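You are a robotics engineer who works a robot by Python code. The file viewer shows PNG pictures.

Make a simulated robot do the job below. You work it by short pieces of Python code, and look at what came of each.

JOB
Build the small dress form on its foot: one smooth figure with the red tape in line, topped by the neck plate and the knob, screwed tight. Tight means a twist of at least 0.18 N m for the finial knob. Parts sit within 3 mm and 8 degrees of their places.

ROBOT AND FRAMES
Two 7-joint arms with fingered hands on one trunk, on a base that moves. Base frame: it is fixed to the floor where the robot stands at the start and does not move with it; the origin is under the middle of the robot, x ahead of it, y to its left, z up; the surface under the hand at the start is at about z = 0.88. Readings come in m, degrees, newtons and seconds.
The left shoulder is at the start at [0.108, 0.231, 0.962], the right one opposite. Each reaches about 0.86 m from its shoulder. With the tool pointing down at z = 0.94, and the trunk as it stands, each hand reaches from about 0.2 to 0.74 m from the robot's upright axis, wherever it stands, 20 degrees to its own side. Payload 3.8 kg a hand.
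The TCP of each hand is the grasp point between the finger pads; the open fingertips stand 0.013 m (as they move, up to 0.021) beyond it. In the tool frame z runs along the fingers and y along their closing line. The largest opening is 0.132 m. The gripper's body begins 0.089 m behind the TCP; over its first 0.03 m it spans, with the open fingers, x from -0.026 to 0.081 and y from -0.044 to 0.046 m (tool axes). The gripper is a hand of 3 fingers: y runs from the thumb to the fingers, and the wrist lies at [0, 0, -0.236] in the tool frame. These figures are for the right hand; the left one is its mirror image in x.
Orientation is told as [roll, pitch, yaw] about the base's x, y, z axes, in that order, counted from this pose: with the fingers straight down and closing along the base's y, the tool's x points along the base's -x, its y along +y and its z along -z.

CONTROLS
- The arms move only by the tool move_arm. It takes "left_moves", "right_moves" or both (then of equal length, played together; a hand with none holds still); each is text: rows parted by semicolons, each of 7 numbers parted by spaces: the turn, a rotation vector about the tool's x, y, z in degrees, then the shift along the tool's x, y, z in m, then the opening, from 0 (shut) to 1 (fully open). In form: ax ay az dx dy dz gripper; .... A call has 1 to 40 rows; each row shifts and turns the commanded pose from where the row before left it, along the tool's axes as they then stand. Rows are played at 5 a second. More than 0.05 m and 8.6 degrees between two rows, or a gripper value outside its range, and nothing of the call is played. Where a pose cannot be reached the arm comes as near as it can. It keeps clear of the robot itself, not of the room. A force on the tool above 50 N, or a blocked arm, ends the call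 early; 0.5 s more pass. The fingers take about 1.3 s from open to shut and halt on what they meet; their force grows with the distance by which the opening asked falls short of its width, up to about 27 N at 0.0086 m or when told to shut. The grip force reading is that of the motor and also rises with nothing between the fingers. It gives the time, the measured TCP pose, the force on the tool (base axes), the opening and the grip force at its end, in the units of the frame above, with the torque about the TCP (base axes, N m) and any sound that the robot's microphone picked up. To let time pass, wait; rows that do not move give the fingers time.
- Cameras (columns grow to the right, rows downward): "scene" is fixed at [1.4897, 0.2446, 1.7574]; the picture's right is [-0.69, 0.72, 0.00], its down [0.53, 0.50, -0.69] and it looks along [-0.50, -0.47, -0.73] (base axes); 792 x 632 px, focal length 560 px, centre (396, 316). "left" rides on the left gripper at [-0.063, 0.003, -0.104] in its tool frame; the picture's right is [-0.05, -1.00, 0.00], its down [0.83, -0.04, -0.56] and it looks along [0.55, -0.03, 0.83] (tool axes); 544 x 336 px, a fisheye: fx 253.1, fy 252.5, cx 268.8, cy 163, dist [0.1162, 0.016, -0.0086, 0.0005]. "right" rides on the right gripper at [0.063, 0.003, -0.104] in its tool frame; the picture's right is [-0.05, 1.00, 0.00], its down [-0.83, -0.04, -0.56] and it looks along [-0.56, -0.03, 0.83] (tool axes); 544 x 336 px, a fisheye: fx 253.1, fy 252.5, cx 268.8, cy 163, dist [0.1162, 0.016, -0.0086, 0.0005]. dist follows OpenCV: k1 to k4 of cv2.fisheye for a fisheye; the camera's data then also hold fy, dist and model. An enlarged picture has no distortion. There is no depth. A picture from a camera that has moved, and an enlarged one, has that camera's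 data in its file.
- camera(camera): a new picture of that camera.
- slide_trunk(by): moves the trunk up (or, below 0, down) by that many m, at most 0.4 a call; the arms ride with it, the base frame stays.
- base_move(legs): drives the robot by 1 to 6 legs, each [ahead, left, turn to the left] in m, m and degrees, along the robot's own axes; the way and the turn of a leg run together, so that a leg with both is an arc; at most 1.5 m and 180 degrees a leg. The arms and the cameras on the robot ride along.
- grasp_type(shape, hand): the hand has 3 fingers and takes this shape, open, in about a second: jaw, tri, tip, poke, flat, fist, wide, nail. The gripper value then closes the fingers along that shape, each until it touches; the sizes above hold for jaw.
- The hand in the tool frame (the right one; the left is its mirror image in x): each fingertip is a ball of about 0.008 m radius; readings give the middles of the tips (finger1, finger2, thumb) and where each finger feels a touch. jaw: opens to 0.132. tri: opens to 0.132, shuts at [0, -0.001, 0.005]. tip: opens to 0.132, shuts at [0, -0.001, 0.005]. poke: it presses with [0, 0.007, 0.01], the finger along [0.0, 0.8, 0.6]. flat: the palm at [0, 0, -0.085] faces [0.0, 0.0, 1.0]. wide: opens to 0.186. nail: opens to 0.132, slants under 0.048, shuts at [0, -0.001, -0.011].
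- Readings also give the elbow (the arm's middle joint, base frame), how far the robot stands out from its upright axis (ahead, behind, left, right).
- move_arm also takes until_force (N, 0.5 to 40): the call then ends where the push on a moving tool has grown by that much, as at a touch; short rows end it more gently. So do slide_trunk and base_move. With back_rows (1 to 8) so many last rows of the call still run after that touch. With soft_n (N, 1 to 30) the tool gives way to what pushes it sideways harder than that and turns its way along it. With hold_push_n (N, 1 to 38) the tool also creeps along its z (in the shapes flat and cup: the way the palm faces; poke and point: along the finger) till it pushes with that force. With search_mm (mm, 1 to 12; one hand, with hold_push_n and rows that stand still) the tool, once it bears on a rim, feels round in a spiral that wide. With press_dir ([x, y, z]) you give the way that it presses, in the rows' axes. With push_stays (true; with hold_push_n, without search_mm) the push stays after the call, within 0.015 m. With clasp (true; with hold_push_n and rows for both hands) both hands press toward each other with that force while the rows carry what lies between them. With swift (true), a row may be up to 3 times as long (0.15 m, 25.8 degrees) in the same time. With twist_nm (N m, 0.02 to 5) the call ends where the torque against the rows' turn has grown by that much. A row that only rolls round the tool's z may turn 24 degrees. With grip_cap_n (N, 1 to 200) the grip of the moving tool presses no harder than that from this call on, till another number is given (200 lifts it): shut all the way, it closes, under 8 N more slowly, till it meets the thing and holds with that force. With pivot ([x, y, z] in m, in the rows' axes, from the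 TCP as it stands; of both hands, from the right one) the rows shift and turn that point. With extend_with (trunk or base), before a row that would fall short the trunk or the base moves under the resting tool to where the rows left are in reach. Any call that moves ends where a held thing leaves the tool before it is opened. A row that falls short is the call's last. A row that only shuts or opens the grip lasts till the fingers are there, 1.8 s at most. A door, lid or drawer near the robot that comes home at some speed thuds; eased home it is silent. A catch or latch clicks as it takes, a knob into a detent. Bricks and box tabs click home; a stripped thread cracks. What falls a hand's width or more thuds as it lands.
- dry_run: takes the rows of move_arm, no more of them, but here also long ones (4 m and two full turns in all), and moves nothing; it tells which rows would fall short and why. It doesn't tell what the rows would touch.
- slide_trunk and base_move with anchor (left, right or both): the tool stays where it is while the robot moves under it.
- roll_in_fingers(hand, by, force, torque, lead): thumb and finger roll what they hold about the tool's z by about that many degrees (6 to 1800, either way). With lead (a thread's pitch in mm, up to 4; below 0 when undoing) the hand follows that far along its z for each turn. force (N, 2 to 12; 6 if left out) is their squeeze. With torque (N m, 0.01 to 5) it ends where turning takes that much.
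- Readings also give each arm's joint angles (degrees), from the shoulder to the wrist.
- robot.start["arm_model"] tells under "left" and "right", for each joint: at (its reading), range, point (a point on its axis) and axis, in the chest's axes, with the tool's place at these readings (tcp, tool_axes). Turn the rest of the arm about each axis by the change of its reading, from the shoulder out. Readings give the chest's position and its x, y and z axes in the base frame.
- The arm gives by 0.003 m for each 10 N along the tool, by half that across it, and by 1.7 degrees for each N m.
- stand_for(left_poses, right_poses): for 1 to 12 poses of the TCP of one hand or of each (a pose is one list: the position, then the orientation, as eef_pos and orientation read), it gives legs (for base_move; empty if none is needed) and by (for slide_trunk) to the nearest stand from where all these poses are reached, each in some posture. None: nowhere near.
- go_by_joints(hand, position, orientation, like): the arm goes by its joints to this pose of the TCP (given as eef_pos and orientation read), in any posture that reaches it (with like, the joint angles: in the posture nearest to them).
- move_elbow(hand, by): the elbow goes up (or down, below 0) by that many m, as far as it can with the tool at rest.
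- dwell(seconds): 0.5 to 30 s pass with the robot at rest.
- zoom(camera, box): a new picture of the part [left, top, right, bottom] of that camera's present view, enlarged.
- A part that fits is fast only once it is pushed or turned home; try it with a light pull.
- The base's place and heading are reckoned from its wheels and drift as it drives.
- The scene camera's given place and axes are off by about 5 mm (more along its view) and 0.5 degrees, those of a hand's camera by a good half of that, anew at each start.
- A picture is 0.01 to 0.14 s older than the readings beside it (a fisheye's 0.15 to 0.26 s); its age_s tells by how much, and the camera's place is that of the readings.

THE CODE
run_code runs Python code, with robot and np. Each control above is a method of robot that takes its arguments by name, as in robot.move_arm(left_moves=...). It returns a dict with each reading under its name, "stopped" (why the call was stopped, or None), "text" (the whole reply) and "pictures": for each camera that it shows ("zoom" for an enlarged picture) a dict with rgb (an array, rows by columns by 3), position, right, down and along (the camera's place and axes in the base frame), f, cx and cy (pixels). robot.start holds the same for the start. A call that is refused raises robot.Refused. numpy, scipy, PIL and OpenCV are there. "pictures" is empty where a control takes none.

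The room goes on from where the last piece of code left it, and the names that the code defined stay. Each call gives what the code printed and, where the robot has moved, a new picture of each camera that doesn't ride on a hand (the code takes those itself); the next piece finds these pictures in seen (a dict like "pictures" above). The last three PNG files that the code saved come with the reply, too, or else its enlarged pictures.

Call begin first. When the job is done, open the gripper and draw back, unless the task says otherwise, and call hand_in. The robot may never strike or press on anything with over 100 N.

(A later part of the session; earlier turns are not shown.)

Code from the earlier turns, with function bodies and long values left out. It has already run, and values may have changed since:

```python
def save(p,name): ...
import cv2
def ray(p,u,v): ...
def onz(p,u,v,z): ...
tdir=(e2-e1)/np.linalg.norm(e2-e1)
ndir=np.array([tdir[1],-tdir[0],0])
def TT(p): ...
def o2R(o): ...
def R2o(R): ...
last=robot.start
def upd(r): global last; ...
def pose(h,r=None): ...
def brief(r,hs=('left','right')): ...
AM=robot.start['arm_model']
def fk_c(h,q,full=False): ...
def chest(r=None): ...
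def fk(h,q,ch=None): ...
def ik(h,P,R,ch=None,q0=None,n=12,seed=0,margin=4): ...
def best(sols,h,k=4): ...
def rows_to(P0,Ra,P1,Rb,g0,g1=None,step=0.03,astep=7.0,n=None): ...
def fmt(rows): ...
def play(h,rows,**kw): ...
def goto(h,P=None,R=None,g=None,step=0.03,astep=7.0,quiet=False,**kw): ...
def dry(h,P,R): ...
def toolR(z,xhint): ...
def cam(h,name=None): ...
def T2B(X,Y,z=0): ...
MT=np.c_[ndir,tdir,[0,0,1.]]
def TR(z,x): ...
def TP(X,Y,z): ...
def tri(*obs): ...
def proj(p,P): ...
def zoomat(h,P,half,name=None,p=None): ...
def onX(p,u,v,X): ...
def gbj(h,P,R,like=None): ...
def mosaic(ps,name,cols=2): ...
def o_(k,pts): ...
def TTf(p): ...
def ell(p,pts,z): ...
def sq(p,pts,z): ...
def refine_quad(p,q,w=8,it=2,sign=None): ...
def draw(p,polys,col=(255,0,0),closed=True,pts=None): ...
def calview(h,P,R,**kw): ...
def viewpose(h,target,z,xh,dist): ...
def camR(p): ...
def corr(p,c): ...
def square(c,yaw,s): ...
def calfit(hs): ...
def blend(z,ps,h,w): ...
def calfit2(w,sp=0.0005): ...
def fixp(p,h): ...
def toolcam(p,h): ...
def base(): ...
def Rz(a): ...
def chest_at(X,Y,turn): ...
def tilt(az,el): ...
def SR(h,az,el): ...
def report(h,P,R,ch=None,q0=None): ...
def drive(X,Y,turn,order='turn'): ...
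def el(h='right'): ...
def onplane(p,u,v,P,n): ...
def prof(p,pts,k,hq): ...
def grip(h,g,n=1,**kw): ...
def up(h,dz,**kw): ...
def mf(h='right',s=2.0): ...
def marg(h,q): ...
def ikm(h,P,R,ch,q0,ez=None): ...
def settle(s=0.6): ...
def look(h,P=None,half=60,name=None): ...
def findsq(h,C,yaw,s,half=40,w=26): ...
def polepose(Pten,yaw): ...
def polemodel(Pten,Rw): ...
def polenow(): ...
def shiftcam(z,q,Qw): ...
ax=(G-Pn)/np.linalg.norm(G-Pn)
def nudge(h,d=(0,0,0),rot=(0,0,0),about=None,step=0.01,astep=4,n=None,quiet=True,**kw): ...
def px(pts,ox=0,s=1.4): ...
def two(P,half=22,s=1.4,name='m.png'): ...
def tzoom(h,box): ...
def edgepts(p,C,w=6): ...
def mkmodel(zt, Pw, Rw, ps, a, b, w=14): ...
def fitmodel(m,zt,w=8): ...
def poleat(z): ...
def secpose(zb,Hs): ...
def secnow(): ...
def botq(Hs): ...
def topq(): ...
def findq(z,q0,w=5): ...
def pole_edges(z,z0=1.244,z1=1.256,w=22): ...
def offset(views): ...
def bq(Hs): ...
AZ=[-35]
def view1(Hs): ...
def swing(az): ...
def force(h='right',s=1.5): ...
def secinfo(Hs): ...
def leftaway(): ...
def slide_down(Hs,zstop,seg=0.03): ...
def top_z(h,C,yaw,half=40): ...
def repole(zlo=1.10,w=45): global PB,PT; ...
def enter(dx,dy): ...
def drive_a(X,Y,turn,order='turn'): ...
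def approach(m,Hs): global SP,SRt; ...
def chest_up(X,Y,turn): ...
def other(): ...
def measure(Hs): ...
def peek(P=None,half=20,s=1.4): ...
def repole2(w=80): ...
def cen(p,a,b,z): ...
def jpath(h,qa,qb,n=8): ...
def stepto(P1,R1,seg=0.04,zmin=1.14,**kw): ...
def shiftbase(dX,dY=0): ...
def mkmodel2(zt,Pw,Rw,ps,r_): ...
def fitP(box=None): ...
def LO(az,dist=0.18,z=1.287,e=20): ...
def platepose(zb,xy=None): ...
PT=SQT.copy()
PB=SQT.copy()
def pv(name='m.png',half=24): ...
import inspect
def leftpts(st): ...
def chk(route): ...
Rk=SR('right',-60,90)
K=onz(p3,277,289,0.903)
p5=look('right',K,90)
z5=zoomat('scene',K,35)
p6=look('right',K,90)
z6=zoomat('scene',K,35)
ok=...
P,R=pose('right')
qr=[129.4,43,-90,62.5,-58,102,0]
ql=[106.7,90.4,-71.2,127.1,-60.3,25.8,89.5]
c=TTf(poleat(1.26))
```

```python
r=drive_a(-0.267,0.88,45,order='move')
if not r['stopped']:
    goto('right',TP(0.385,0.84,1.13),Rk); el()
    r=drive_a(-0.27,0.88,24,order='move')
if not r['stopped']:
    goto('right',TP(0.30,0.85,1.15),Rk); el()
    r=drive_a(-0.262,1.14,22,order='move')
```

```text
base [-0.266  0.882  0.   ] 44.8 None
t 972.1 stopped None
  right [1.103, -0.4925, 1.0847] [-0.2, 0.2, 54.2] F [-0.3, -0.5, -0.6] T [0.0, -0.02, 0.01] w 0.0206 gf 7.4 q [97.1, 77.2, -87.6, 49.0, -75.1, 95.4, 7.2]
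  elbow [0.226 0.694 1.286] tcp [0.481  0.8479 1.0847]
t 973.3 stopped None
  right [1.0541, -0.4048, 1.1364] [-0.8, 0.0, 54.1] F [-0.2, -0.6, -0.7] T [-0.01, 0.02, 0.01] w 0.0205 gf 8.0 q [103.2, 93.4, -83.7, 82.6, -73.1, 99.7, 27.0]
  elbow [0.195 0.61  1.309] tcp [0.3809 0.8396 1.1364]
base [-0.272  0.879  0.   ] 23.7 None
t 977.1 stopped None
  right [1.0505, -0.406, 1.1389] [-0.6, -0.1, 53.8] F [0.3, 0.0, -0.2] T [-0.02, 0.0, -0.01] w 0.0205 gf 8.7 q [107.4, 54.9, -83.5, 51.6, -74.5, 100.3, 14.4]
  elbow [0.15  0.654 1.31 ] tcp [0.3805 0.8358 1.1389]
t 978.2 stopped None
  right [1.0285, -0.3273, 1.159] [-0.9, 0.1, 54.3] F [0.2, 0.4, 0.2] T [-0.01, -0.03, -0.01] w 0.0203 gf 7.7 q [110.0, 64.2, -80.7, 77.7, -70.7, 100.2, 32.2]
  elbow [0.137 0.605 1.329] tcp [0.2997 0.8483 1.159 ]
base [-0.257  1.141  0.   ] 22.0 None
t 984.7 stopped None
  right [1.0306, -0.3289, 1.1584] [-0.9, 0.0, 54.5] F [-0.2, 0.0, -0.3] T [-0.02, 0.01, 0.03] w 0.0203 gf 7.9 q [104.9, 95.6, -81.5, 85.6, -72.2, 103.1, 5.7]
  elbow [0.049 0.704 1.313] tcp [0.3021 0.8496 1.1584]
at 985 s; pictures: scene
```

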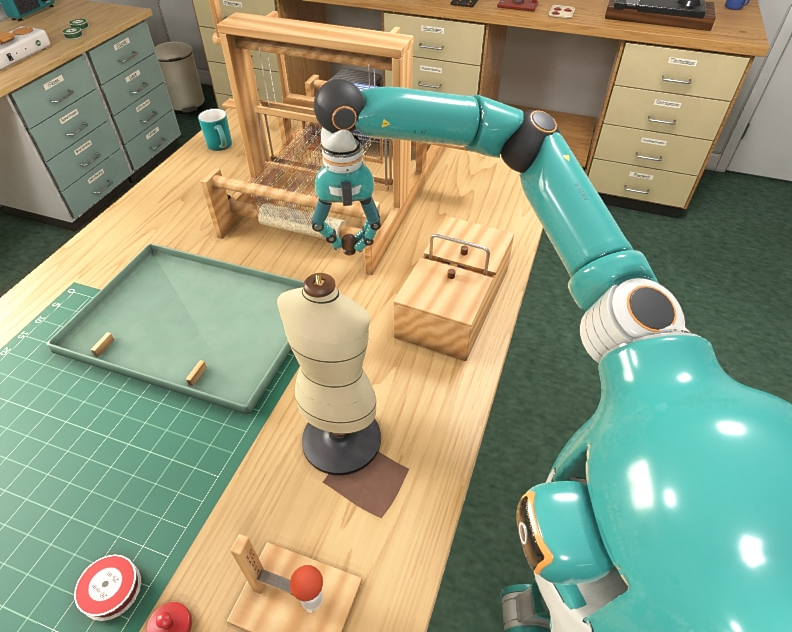

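```python
r=drive_a(-0.255,1.14,4,order='turn')
r=upd(robot.move_elbow(hand='right',by=0.05)); brief(r,('right',)); el()
Rk2=SR('right',-45,90)
print(dry('right',TP(0.25,0.92,1.31),Rk2))
goto('right',TP(0.25,0.92,1.30),Rk2); el()
r=upd(robot.move_elbow(hand='right',by=0.04)); brief(r,('right',)); el()
```

```text
base [-0.257  1.141  0.   ] 4.0 None
t 988.5 stopped None
  right [1.0271, -0.327, 1.1659] [-1.5, 0.5, 54.3] F [0.2, 0.8, 0.0] T [0.03, 0.02, 0.01] w 0.0203 gf 8.3 q [107.2, 66.5, -78.5, 66.6, -74.9, 103.2, -0.8]
  elbow [0.028 0.73  1.315] tcp [0.2989 0.8472 1.1659]
t 989.9 stopped None
  right [1.0264, -0.3239, 1.1756] [-2.1, 0.5, 54.2] F [0.4, -0.7, 0.7] T [0.0, -0.02, 0.01] w 0.0203 gf 7.7 q [125.1, 66.8, -108.7, 67.4, -58.6, 92.4, -5.3]
  elbow [0.01  0.745 1.371] tcp [0.2958 0.8478 1.1756]
every row is in reach
right fingertips at the last pose, as now bent (base frame): [[1.054, -0.26, 1.301], [1.063, -0.238, 1.302], [1.091, -0.261, 1.302]]
t 991.6 stopped None
  right [1.0742, -0.2523, 1.3011] [0.0, 0.5, 69.2] F [0.2, -0.1, -0.6] T [0.0, -0.02, -0.02] w 0.0203 gf 7.7 q [134.9, 57.6, -103.0, 57.6, -54.8, 109.4, -14.0]
  elbow [0.003 0.801 1.42 ] tcp [0.2503 0.9209 1.3011]
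t 993.0 stopped None
  right [1.074, -0.253, 1.2996] [-0.2, 0.4, 69.6] F [0.0, -0.5, 0.9] T [-0.03, 0.0, 0.0] w 0.0203 gf 7.7 q [147.5, 51.6, -134.3, 57.1, -34.6, 99.9, -24.2]
  elbow [-0.025  0.834  1.46 ] tcp [0.2509 0.9205 1.2996]
at 993 s; pictures: scene
```

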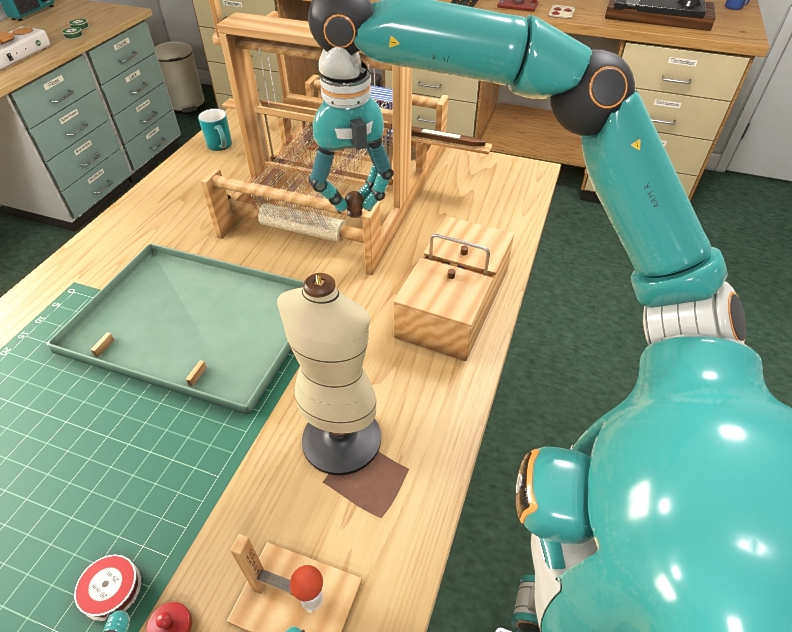

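```python
goto('right',TP(0.245,0.98,1.325),Rk2); el()
goto('left',*LO(-70,dist=0.28,z=1.27),quiet=True)
goto('left',*LO(-62,dist=0.21)); el('left'); AZ[0]=-62
z1=look('left',poleat(1.285),45); z2=look('right',poleat(1.268),60)
mosaic([z1['rgb'],z2['rgb']],'a.png')
print(proj(z1,poleat(1.2761)),proj(z2,poleat(1.2761)))
```

```text
t 994.1 stopped None
  right [1.1272, -0.221, 1.3239] [0.3, -0.1, 69.3] F [-0.3, -0.2, -0.2] T [0.0, 0.01, 0.01] w 0.0202 gf 7.9 q [147.2, 45.8, -125.5, 50.2, -35.5, 106.3, -17.6]
  elbow [-0.013  0.87   1.457] tcp [0.2438 0.9821 1.3239]
t 996.8 stopped None
  left [1.3154, -0.0261, 1.2852] [0.0, 69.8, 52.4] F [-0.2, -1.5, -0.6] T [-0.01, 0.01, 0.0] w 0.132 gf 0.2 q [108.6, 90.8, -72.9, 125.3, -47.9, 27.0, 76.3]
  elbow [-0.147  1.658  1.321] tcp [0.1441 1.2341 1.2852]
[[276.02651093 239.38672408]] [[281.11267437 296.72612506]]
at 998 s; pictures: scene, a.png
```

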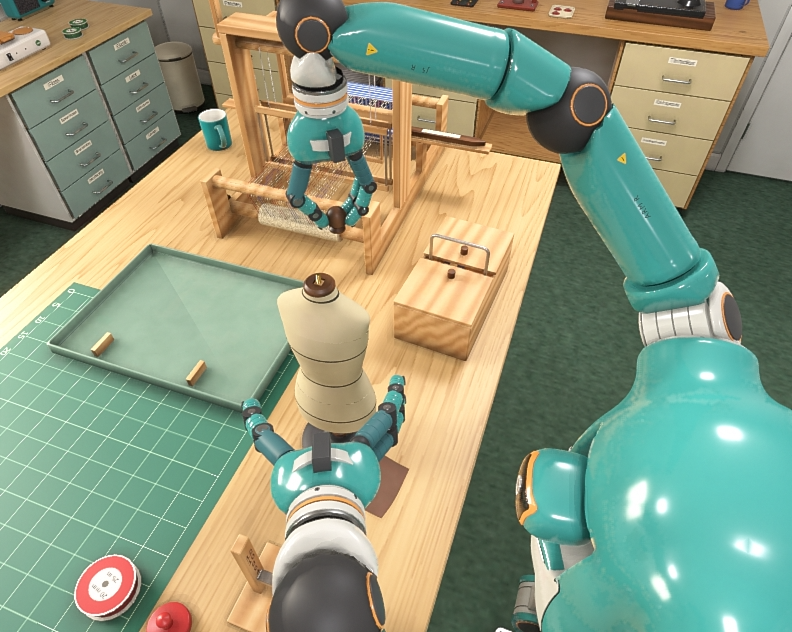

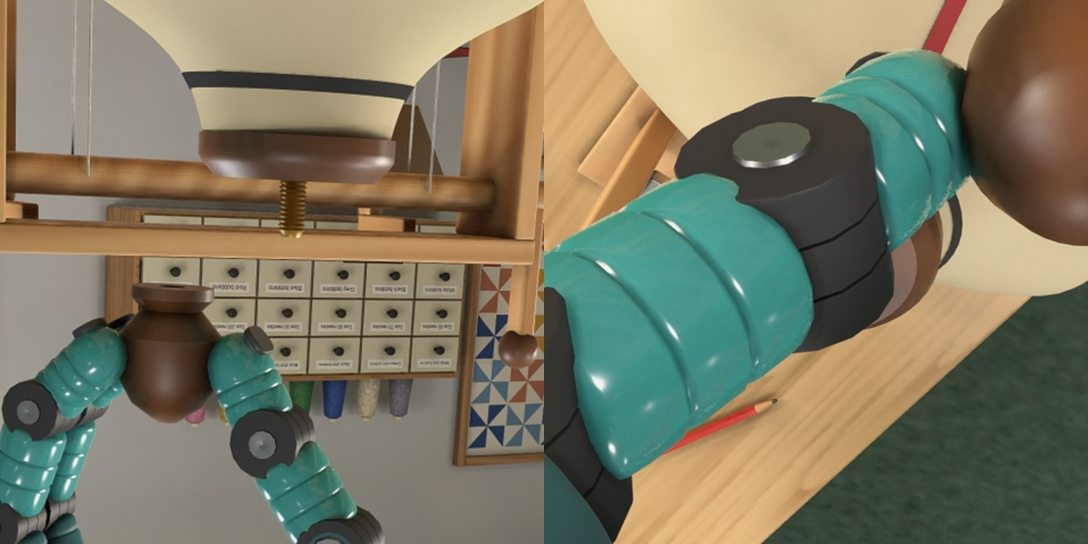

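```python
Ps=poleat(1.2761)
goto('right',Ps+[0,0,0.042]-Rk2@np.array([0,0.0012,0]),Rk2,step=0.015); el()
goto('left',*LO(-62),quiet=True)
za=look('left',poleat(1.295),36)
swing(-104)
zb=look('left',poleat(1.295),36)
def big(z): return cv2.resize(z['rgb'],None,fx=1.4,fy=1.4,interpolation=cv2.INTER_CUBIC)
mosaic([big(za),big(zb)],'a.png')
```

```text
t 999.0 stopped None
  right [1.1877, -0.1922, 1.3183] [0.2, -0.2, 69.4] F [0.6, 0.0, -0.3] T [0.0, 0.0, 0.02] w 0.0202 gf 7.8 q [145.1, 37.8, -122.1, 45.6, -33.5, 106.2, -12.6]
  elbow [-0.     0.916  1.451] tcp [0.2425 1.0491 1.3183]
at 1004 s; pictures: scene, a.png
```

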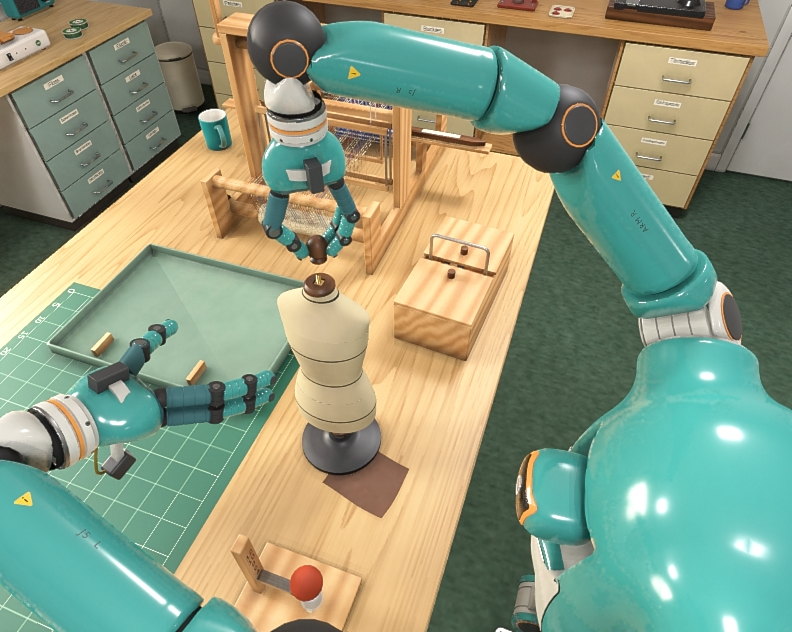

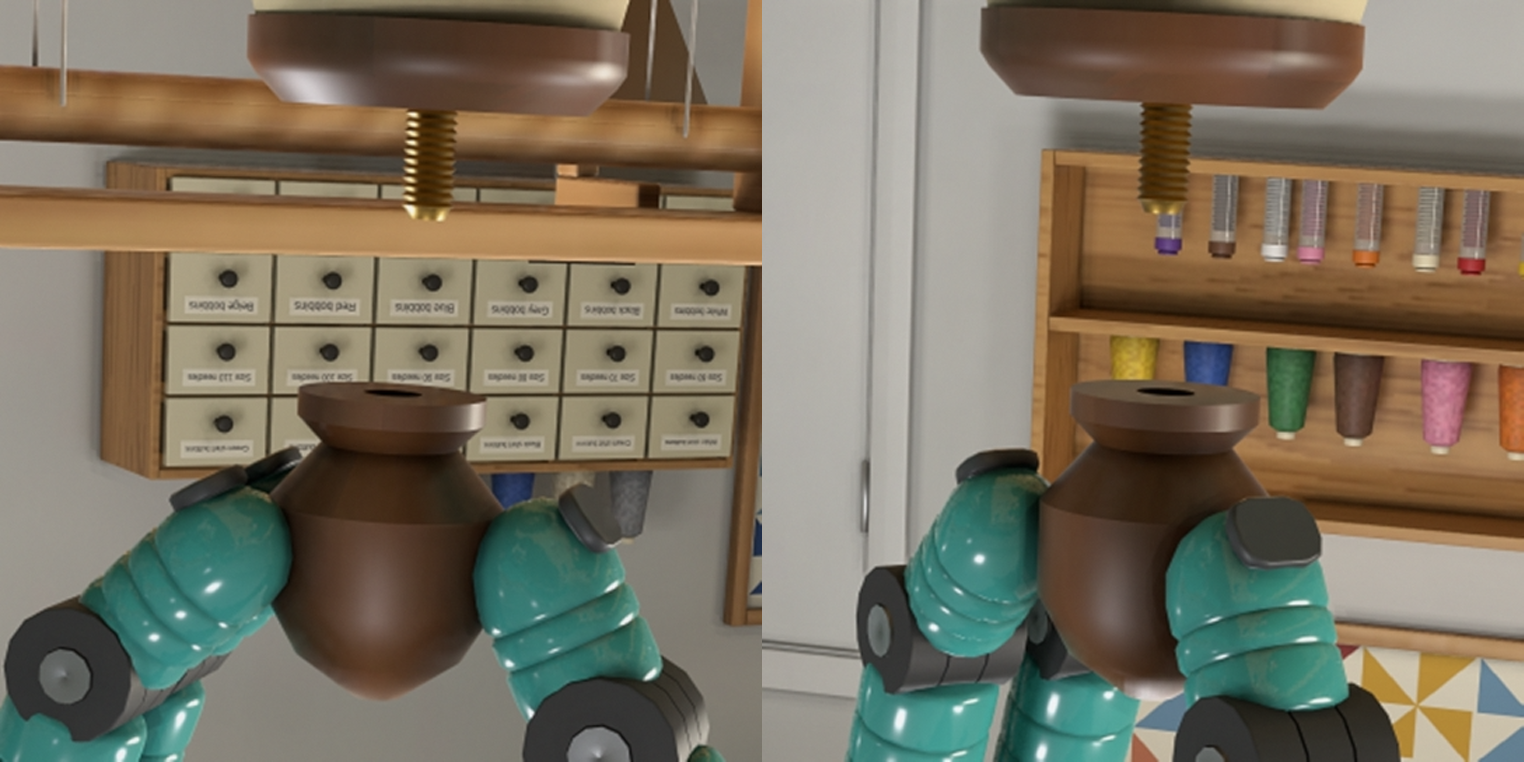

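```python
def t2(a,b,A=None,B=None):
    A=A or za; B=B or zb
    x,e=tri((A,*px(a)),(B,*px(b,762))); return x,e
st,e1=t2((427,219),(1163,214)); sb,e2=t2((431,110),(1167,104)); bo,e3=t2((393,392),(1165,391)); ap,e4=t2((382,699),(1150,697))
for n,x,e in (('tip',st,e1),('base',sb,e2),('bore',bo,e3),('apex',ap,e4)): print(n,TTf(x).round(4),e)
P,R=pose('right')
print('bore in tool',R.T@(bo-P),'apex in tool',R.T@(ap-P))
ax=MT.T@(ap-bo); print('knob tilt',np.degrees(ax[:2]/ax[2]),'len',ax[2]); ax=MT.T@(st-sb); print('stud tilt',np.degrees(ax[:2]/ax[2]),ax[2])
print('tool tilt',np.degrees((MT.T@-R[:,2])[:2]))
print('offset',MT.T@(st-bo))
```

```text
Traceback (most recent call last):
  File "code165", line 5, in <module>
    for n,x,e in (('tip',st,e1),('base',sb,e2),('bore',bo,e3),('apex',ap,e4)): print(n,TTf(x).round(4),e)
                                                                                       ~~~^^^
  File "code16", line 10, in TTf
    def TTf(p): return np.array([(p-e1)@ndir,(p-e1)@tdir,p[2]])
                                  ~^~~
ValueError: operands could not be broadcast together with shapes (3,) (2,)
at 1004 s; pictures: none, as the robot has not moved
```

```python
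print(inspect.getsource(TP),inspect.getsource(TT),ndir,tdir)
e1=K-ndir*0.56978707-tdir*0.87836474; e1[2]=0.88
print(e1,TTf(K),TP(0.56978707,0.87836474,0.903),K,TTf(pose('right')[0]))
import types
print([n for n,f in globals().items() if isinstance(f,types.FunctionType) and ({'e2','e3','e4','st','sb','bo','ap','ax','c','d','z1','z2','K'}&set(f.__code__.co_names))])
```

```text
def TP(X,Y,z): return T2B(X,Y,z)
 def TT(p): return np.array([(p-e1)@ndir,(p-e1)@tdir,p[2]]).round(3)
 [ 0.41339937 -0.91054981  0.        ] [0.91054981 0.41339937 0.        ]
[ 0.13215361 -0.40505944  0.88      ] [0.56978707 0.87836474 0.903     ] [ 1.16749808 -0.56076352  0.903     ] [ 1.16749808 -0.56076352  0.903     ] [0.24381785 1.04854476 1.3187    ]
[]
at 1004 s; pictures: none, as the robot has not moved
```

```python
for n,x in (('tip',st),('base',sb),('bore',bo),('apex',ap)): print(n,TTf(x).round(4))
P,R=pose('right')
print('bore in tool',R.T@(bo-P),'apex in tool',R.T@(ap-P))
ax=MT.T@(ap-bo); print('knob tilt',np.degrees(ax[:2]/ax[2]),'len',ax[2]); ax=MT.T@(st-sb); print('stud tilt',np.degrees(ax[:2]/ax[2]),ax[2])
print('tool tilt',np.degrees((MT.T@-R[:,2])[:2]))
print('offset',MT.T@(st-bo), 'pole dir',np.degrees((MT.T@(PT-PB))[:2]/(PT-PB)[2]))
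print(last['right_fingertips'],last['right_touch'])
```

```text
tip [0.2436 1.055  1.2751]
base [0.2435 1.0549 1.2632]
bore [0.2434 1.0491 1.2952]
apex [0.2435 1.0497 1.3313]
bore in tool [-0.00060457 -0.00024301  0.02354814] apex in tool [-0.00110877 -0.00059545 -0.01255837]
knob tilt [0.11285534 0.96118266] len 0.03610660103849073
stud tilt [0.64762281 0.20163213] 0.011840958689062875
tool tilt [ 2.82841262e-01 -9.07472256e-05]
offset [ 0.00018155  0.00582696 -0.02007195] pole dir [0. 0.]
[[0.0119, 0.0188, 0.0054], [-0.012, 0.0173, 0.0046], [0.0, -0.0183, 0.004]] [[0.0091, 0.0127, 0.0055], [-0.008, 0.0121, 0.0043], [-0.0005, -0.0124, 0.0037]]
at 1004 s; pictures: none, as the robot has not moved
```

```python
sh=st-poleat(st[2]); PT=PT+sh; PB=PB+sh; ST=st.copy()
r=nudge('right',(-0.0004,0.006,-0.015),step=0.004,quiet=False)
def two(half=26,azs=(-104,-62),name='a.png'):
    global za,zb,Pa,Pb
    order=azs if abs(AZ[0]-azs[0])<abs(AZ[0]-azs[1]) else azs[::-1]
    out={}
    for a in order:
        if AZ[0]!=a: swing(a)
        out[a]=(look('left',poleat(1.279),half),pose('right'))
    za,Pa=out[azs[1]]; zb,Pb=out[azs[0]]
    mosaic([big(za),big(zb)],name); print(TTf(Pa[0]).round(4),TTf(Pb[0]).round(4),'now at',AZ[0])
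two()
```

```text
stopped: None F [0.2 0.2 0.4] tcp [0.2419 1.0561 1.3102] None
[0.242  1.0565 1.31  ] [0.2418 1.0559 1.3102] now at -62
at 1011 s; pictures: scene, a.png
```

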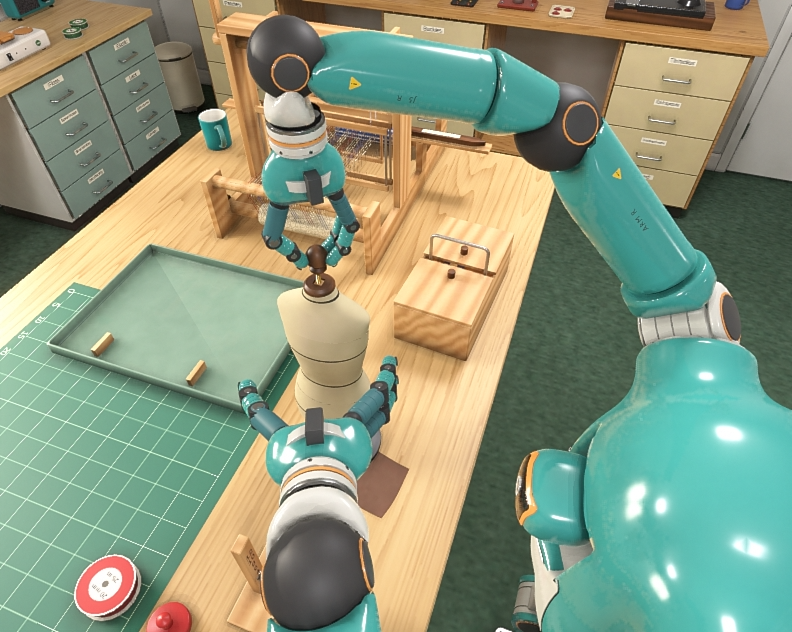

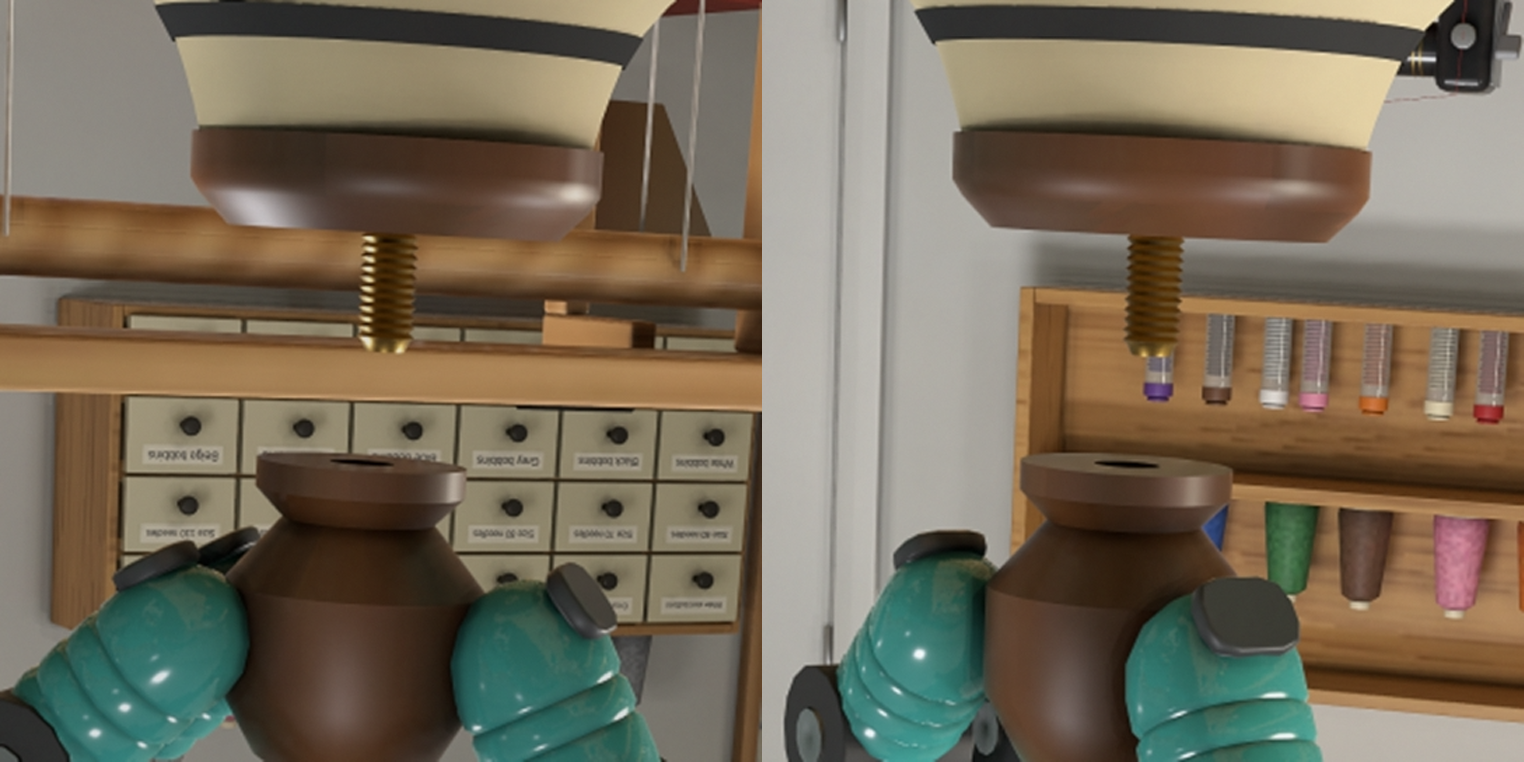

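```python
tip_,er=t2((384,352),(1151,356)); bo,er2=t2((362,462),(1127,464))
off=MT.T@(tip_-bo); print(TTf(tip_).round(4),TTf(bo).round(4),off.round(4))
P,R=pose('right'); print('bore in tool',R.T@(bo-P))
r=nudge('right',(off[0],off[1],off[2]+0.004),step=0.002,quiet=False); brief(r,('right',)); print(r['chest position'])
za=look('left',poleat(1.279),26); save({'rgb':big(za)},'a.png'); print(TTf(pose('right')[0]))
```

```text
[0.2432 1.0543 1.2748] [0.2412 1.0544 1.286 ] [ 0.002  -0.0001 -0.0112]
bore in tool [0.00099087 0.00195443 0.02400182]
  stopped: None F [ 0.1  0.  -0.1] tcp [0.2445 1.0563 1.3033] None
t 1012.3 stopped None
  right [1.195, -0.191, 1.3033] [0.3, -0.2, 69.4] F [0.1, -0.1, -0.1] T [0.04, 0.0, -0.01] w 0.0203 gf 7.1 q [145.2, 38.7, -121.6, 49.8, -33.7, 103.3, -10.5]
[1.057, 0.3142, 1.1817]
[0.24429451 1.05612585 1.3036    ]
at 1013 s; pictures: scene, a.png
```

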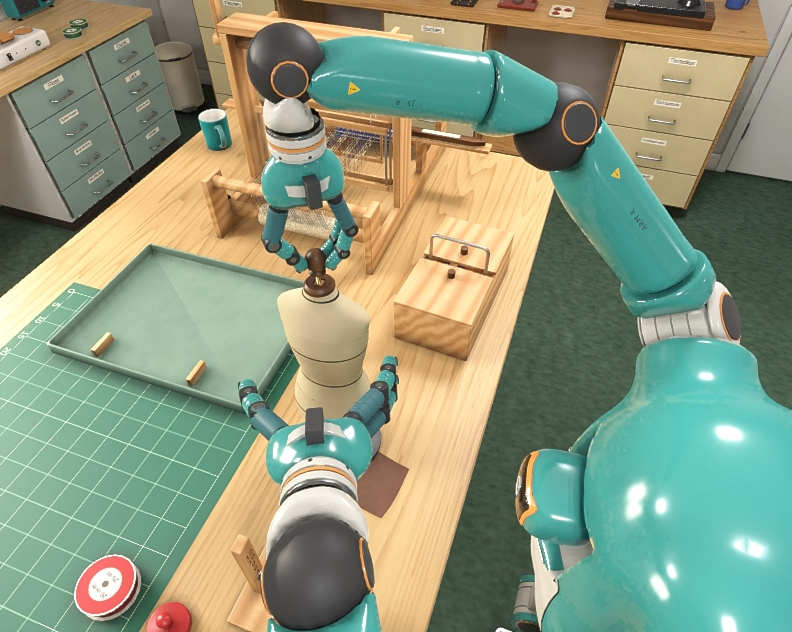

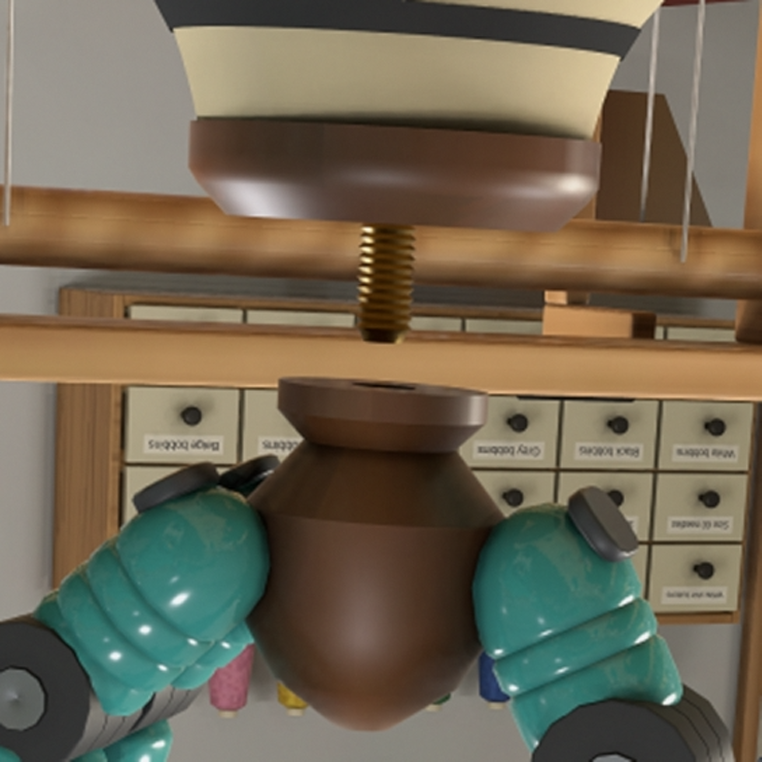

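```python
r=nudge('right',(-0.0004,0,-0.002),step=0.001,quiet=False)
two(half=20)
```

```text
stopped: None F [ 0.7 -0.7 -0.3] tcp [0.2432 1.0538 1.2992] None
[0.2431 1.0537 1.2997] [0.2431 1.0537 1.2996] now at -104
at 1019 s; pictures: scene, a.png
```

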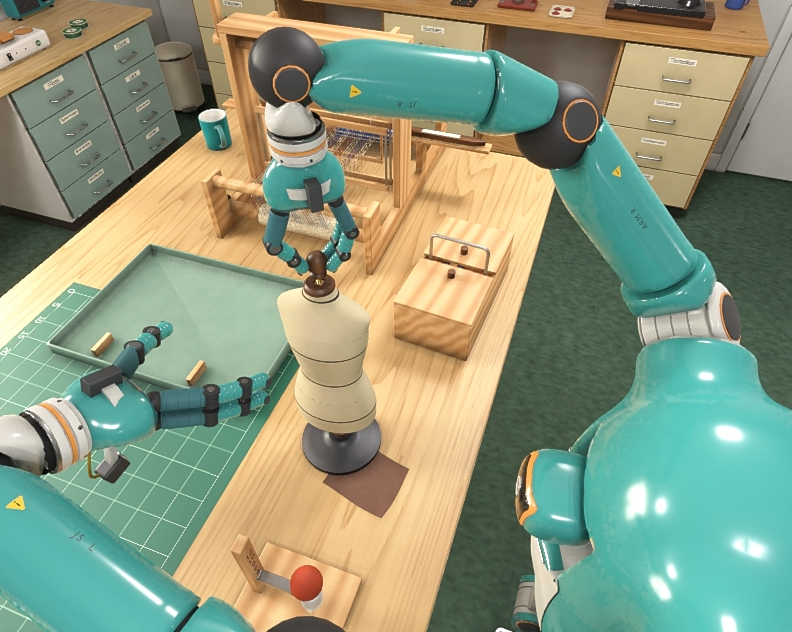

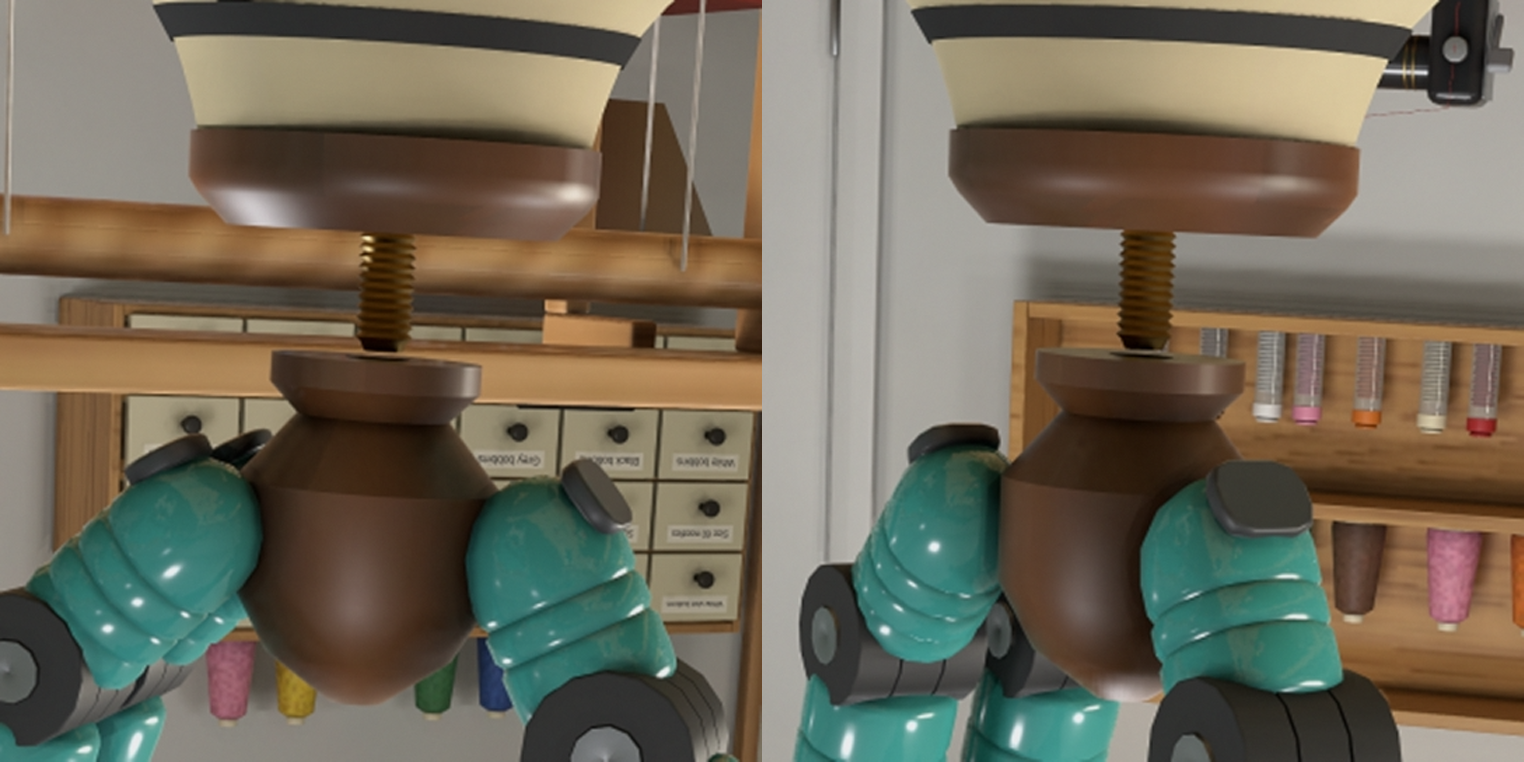

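```python
r=play('right',[[0,0,0,0,0,0,0]]*8,hold_push_n=2); brief(r,('right',)); print(r['text'][:300]); print(force(),TTf(pose('right')[0]))
zb=look('left',poleat(1.279),24); save({'rgb':big(zb)},'a.png')
```

```text
t 1020.7 stopped None
  right [1.194, -0.1897, 1.2934] [0.2, -0.2, 69.4] F [-0.8, 0.1, -0.6] T [0.01, 0.01, -0.01] w 0.0203 gf 8.2 q [145.2, 40.0, -121.5, 53.4, -34.0, 101.0, -9.4]
t: 1020.7
left_eef_pos: [1.3697, -0.1563, 1.2877]
left_orientation: [-0.1, 70.1, 10.8]
left_wrist_force: [0.4, -0.6, 0.6]
left_mean force: [-0.03, -0.12, 0.19]
left_ft_torque: [-0.02, 0.02, 0.0]
left_grip_width: 0.132
left_gripper_force: 0.0
left_shape: jaw
left_fingertips: [[-0.0116, 0.0732, 0.0047
[ 0.07781549 -0.04631144 -0.24      ] [0.24282979 1.05580243 1.2935    ]
at 1022 s; pictures: scene, a.png
```

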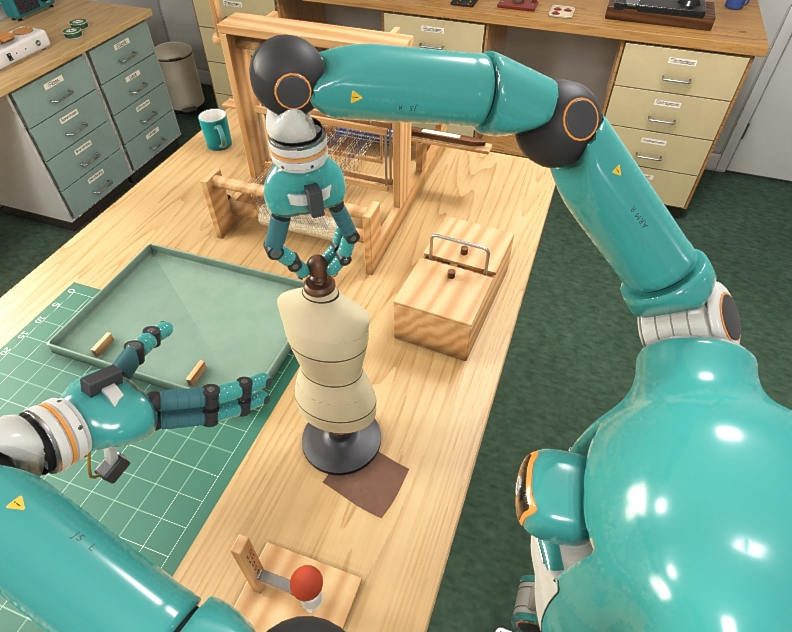

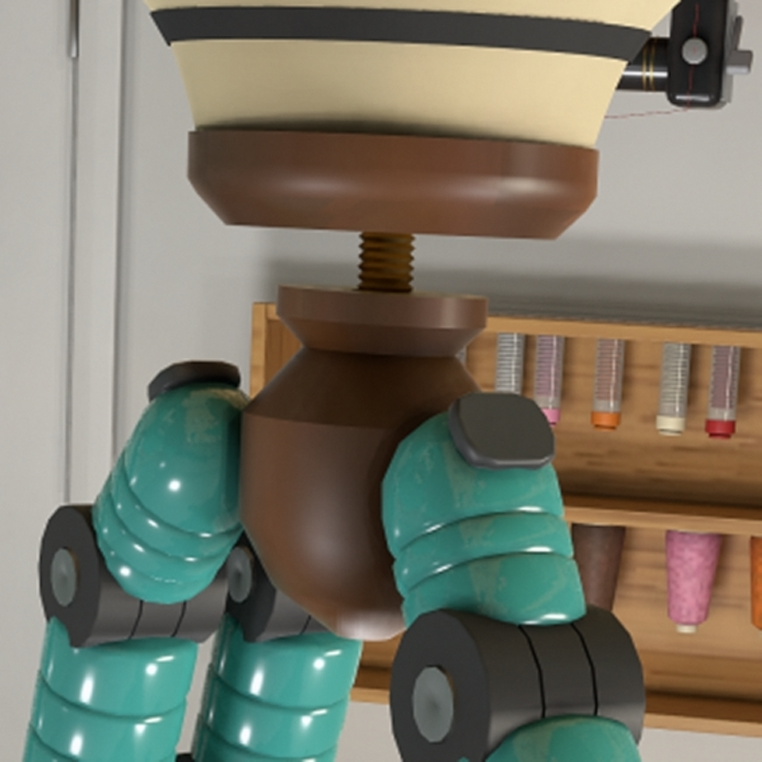

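```python
r=play('right',[[0,0,0,0,0,0,0]]*10,hold_push_n=2); brief(r,('right',)); print(r.get('sound'),r.get('right_mean force')); print(force(),TTf(pose('right')[0]))
zb=look('left',poleat(1.279),24); save({'rgb':big(zb)},'a.png')
```

```text
t 1024.4 stopped None
  right [1.194, -0.1902, 1.29] [0.2, -0.2, 69.4] F [0.4, 0.8, 2.6] T [-0.02, 0.01, -0.02] w 0.0203 gf 8.2 q [145.1, 40.1, -121.5, 54.0, -34.1, 100.5, -9.2]
None [0.24, 0.24, 1.34]
[0.17284378 0.28394546 2.48      ] [0.24323535 1.05572812 1.29      ]
at 1026 s; pictures: scene, a.png
```

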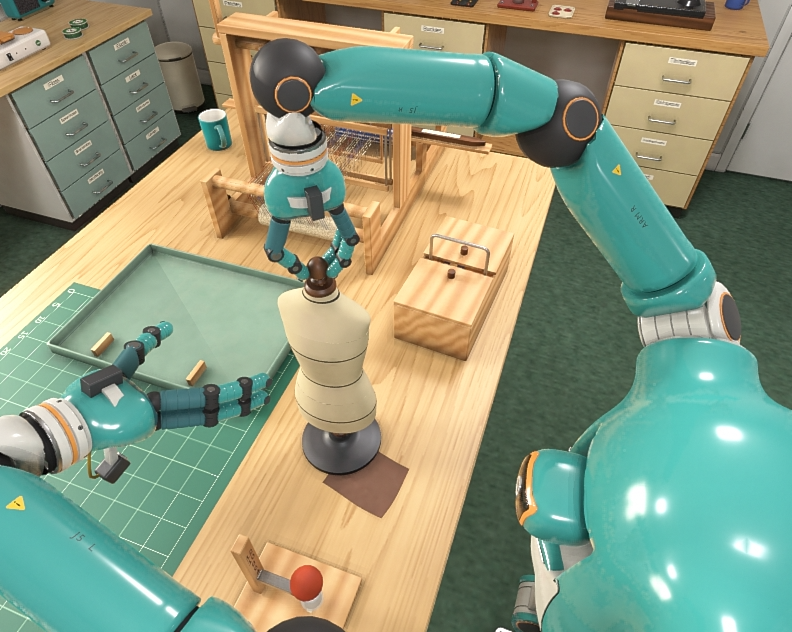

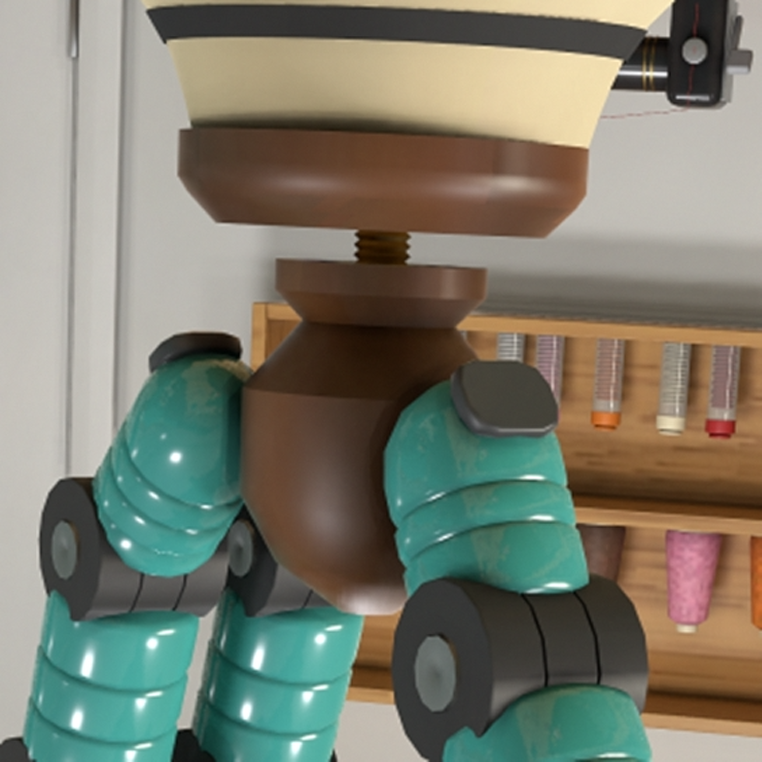

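```python
PIV=[0.0003,0.0015,0.0]
r=play('right',[[0,0,8,0,0,0,0]]*18,hold_push_n=2,twist_nm=0.1,pivot=PIV); brief(r,('right',)); print(r.get('sound'),r['stopped']); print(force(),TTf(pose('right')[0]))
zb=look('left',poleat(1.279),24); save({'rgb':big(zb)},'a.png')
```

```text
t 1030.0 stopped None
  right [1.1908, -0.1901, 1.289] [0.5, 0.2, -74.7] F [0.3, -0.8, 2.7] T [0.03, -0.02, 0.01] w 0.0199 gf 7.5 q [153.2, 33.6, -145.9, 55.0, -14.4, 94.9, 124.3]
None None
[0.26389877 0.24260553 2.47      ] [0.24196218 1.05268197 1.289     ]
at 1031 s; pictures: scene, a.png
```

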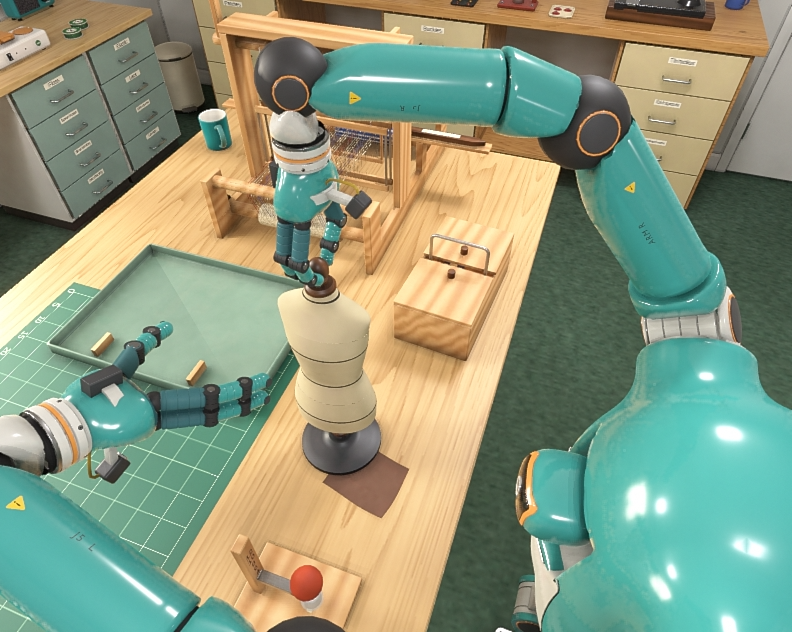

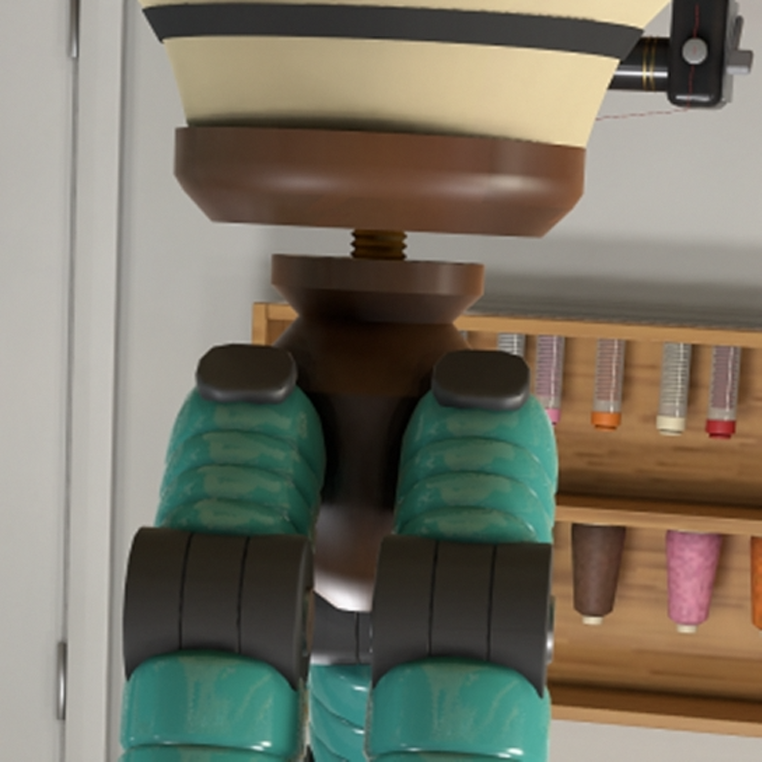

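```python
P,R=pose('right'); AX=P+R@np.array(PIV); print(TTf(AX))
r=grip('right',0.32)
r=play('right',[[0,0,-8,0,0,0,0.32]]*28,pivot=PIV); brief(r,('right',))
P,R=pose('right'); print('axis in tool',R.T@(AX-P),force())
zb=look('left',poleat(1.279),30); zr=look('right',P+R@np.array([0,0.0015,0.006]),90); mosaic([big(zb),big(zr)],'a.png')
```

```text
[0.24190106 1.05421039 1.28901414]
t 1032.8 stopped None
  right [1.1913, -0.1906, 1.2895] [0.4, 0.2, -74.6] F [-0.4, -0.4, 1.2] T [-0.02, 0.03, 0.02] w 0.0419 gf 0.0 q [153.2, 33.7, -145.9, 55.1, -14.4, 94.8, 124.1]
  tips [[0.0116, 0.0296, 0.0047], [-0.0113, 0.0287, 0.0051], [-0.0001, -0.0297, 0.0044]] {}
t 1039.6 stopped None
  right [1.1924, -0.1873, 1.2887] [-0.2, -0.1, 149.1] F [0.0, 0.5, -0.5] T [-0.01, -0.01, 0.02] w 0.0424 gf 0.1 q [136.2, 44.2, -98.9, 56.0, -50.4, 106.5, -80.6]
axis in tool [ 0.00084944  0.00206865 -0.00032284] [-0.05474011  0.26646486  0.        ]
at 1041 s; pictures: scene, a.png
```

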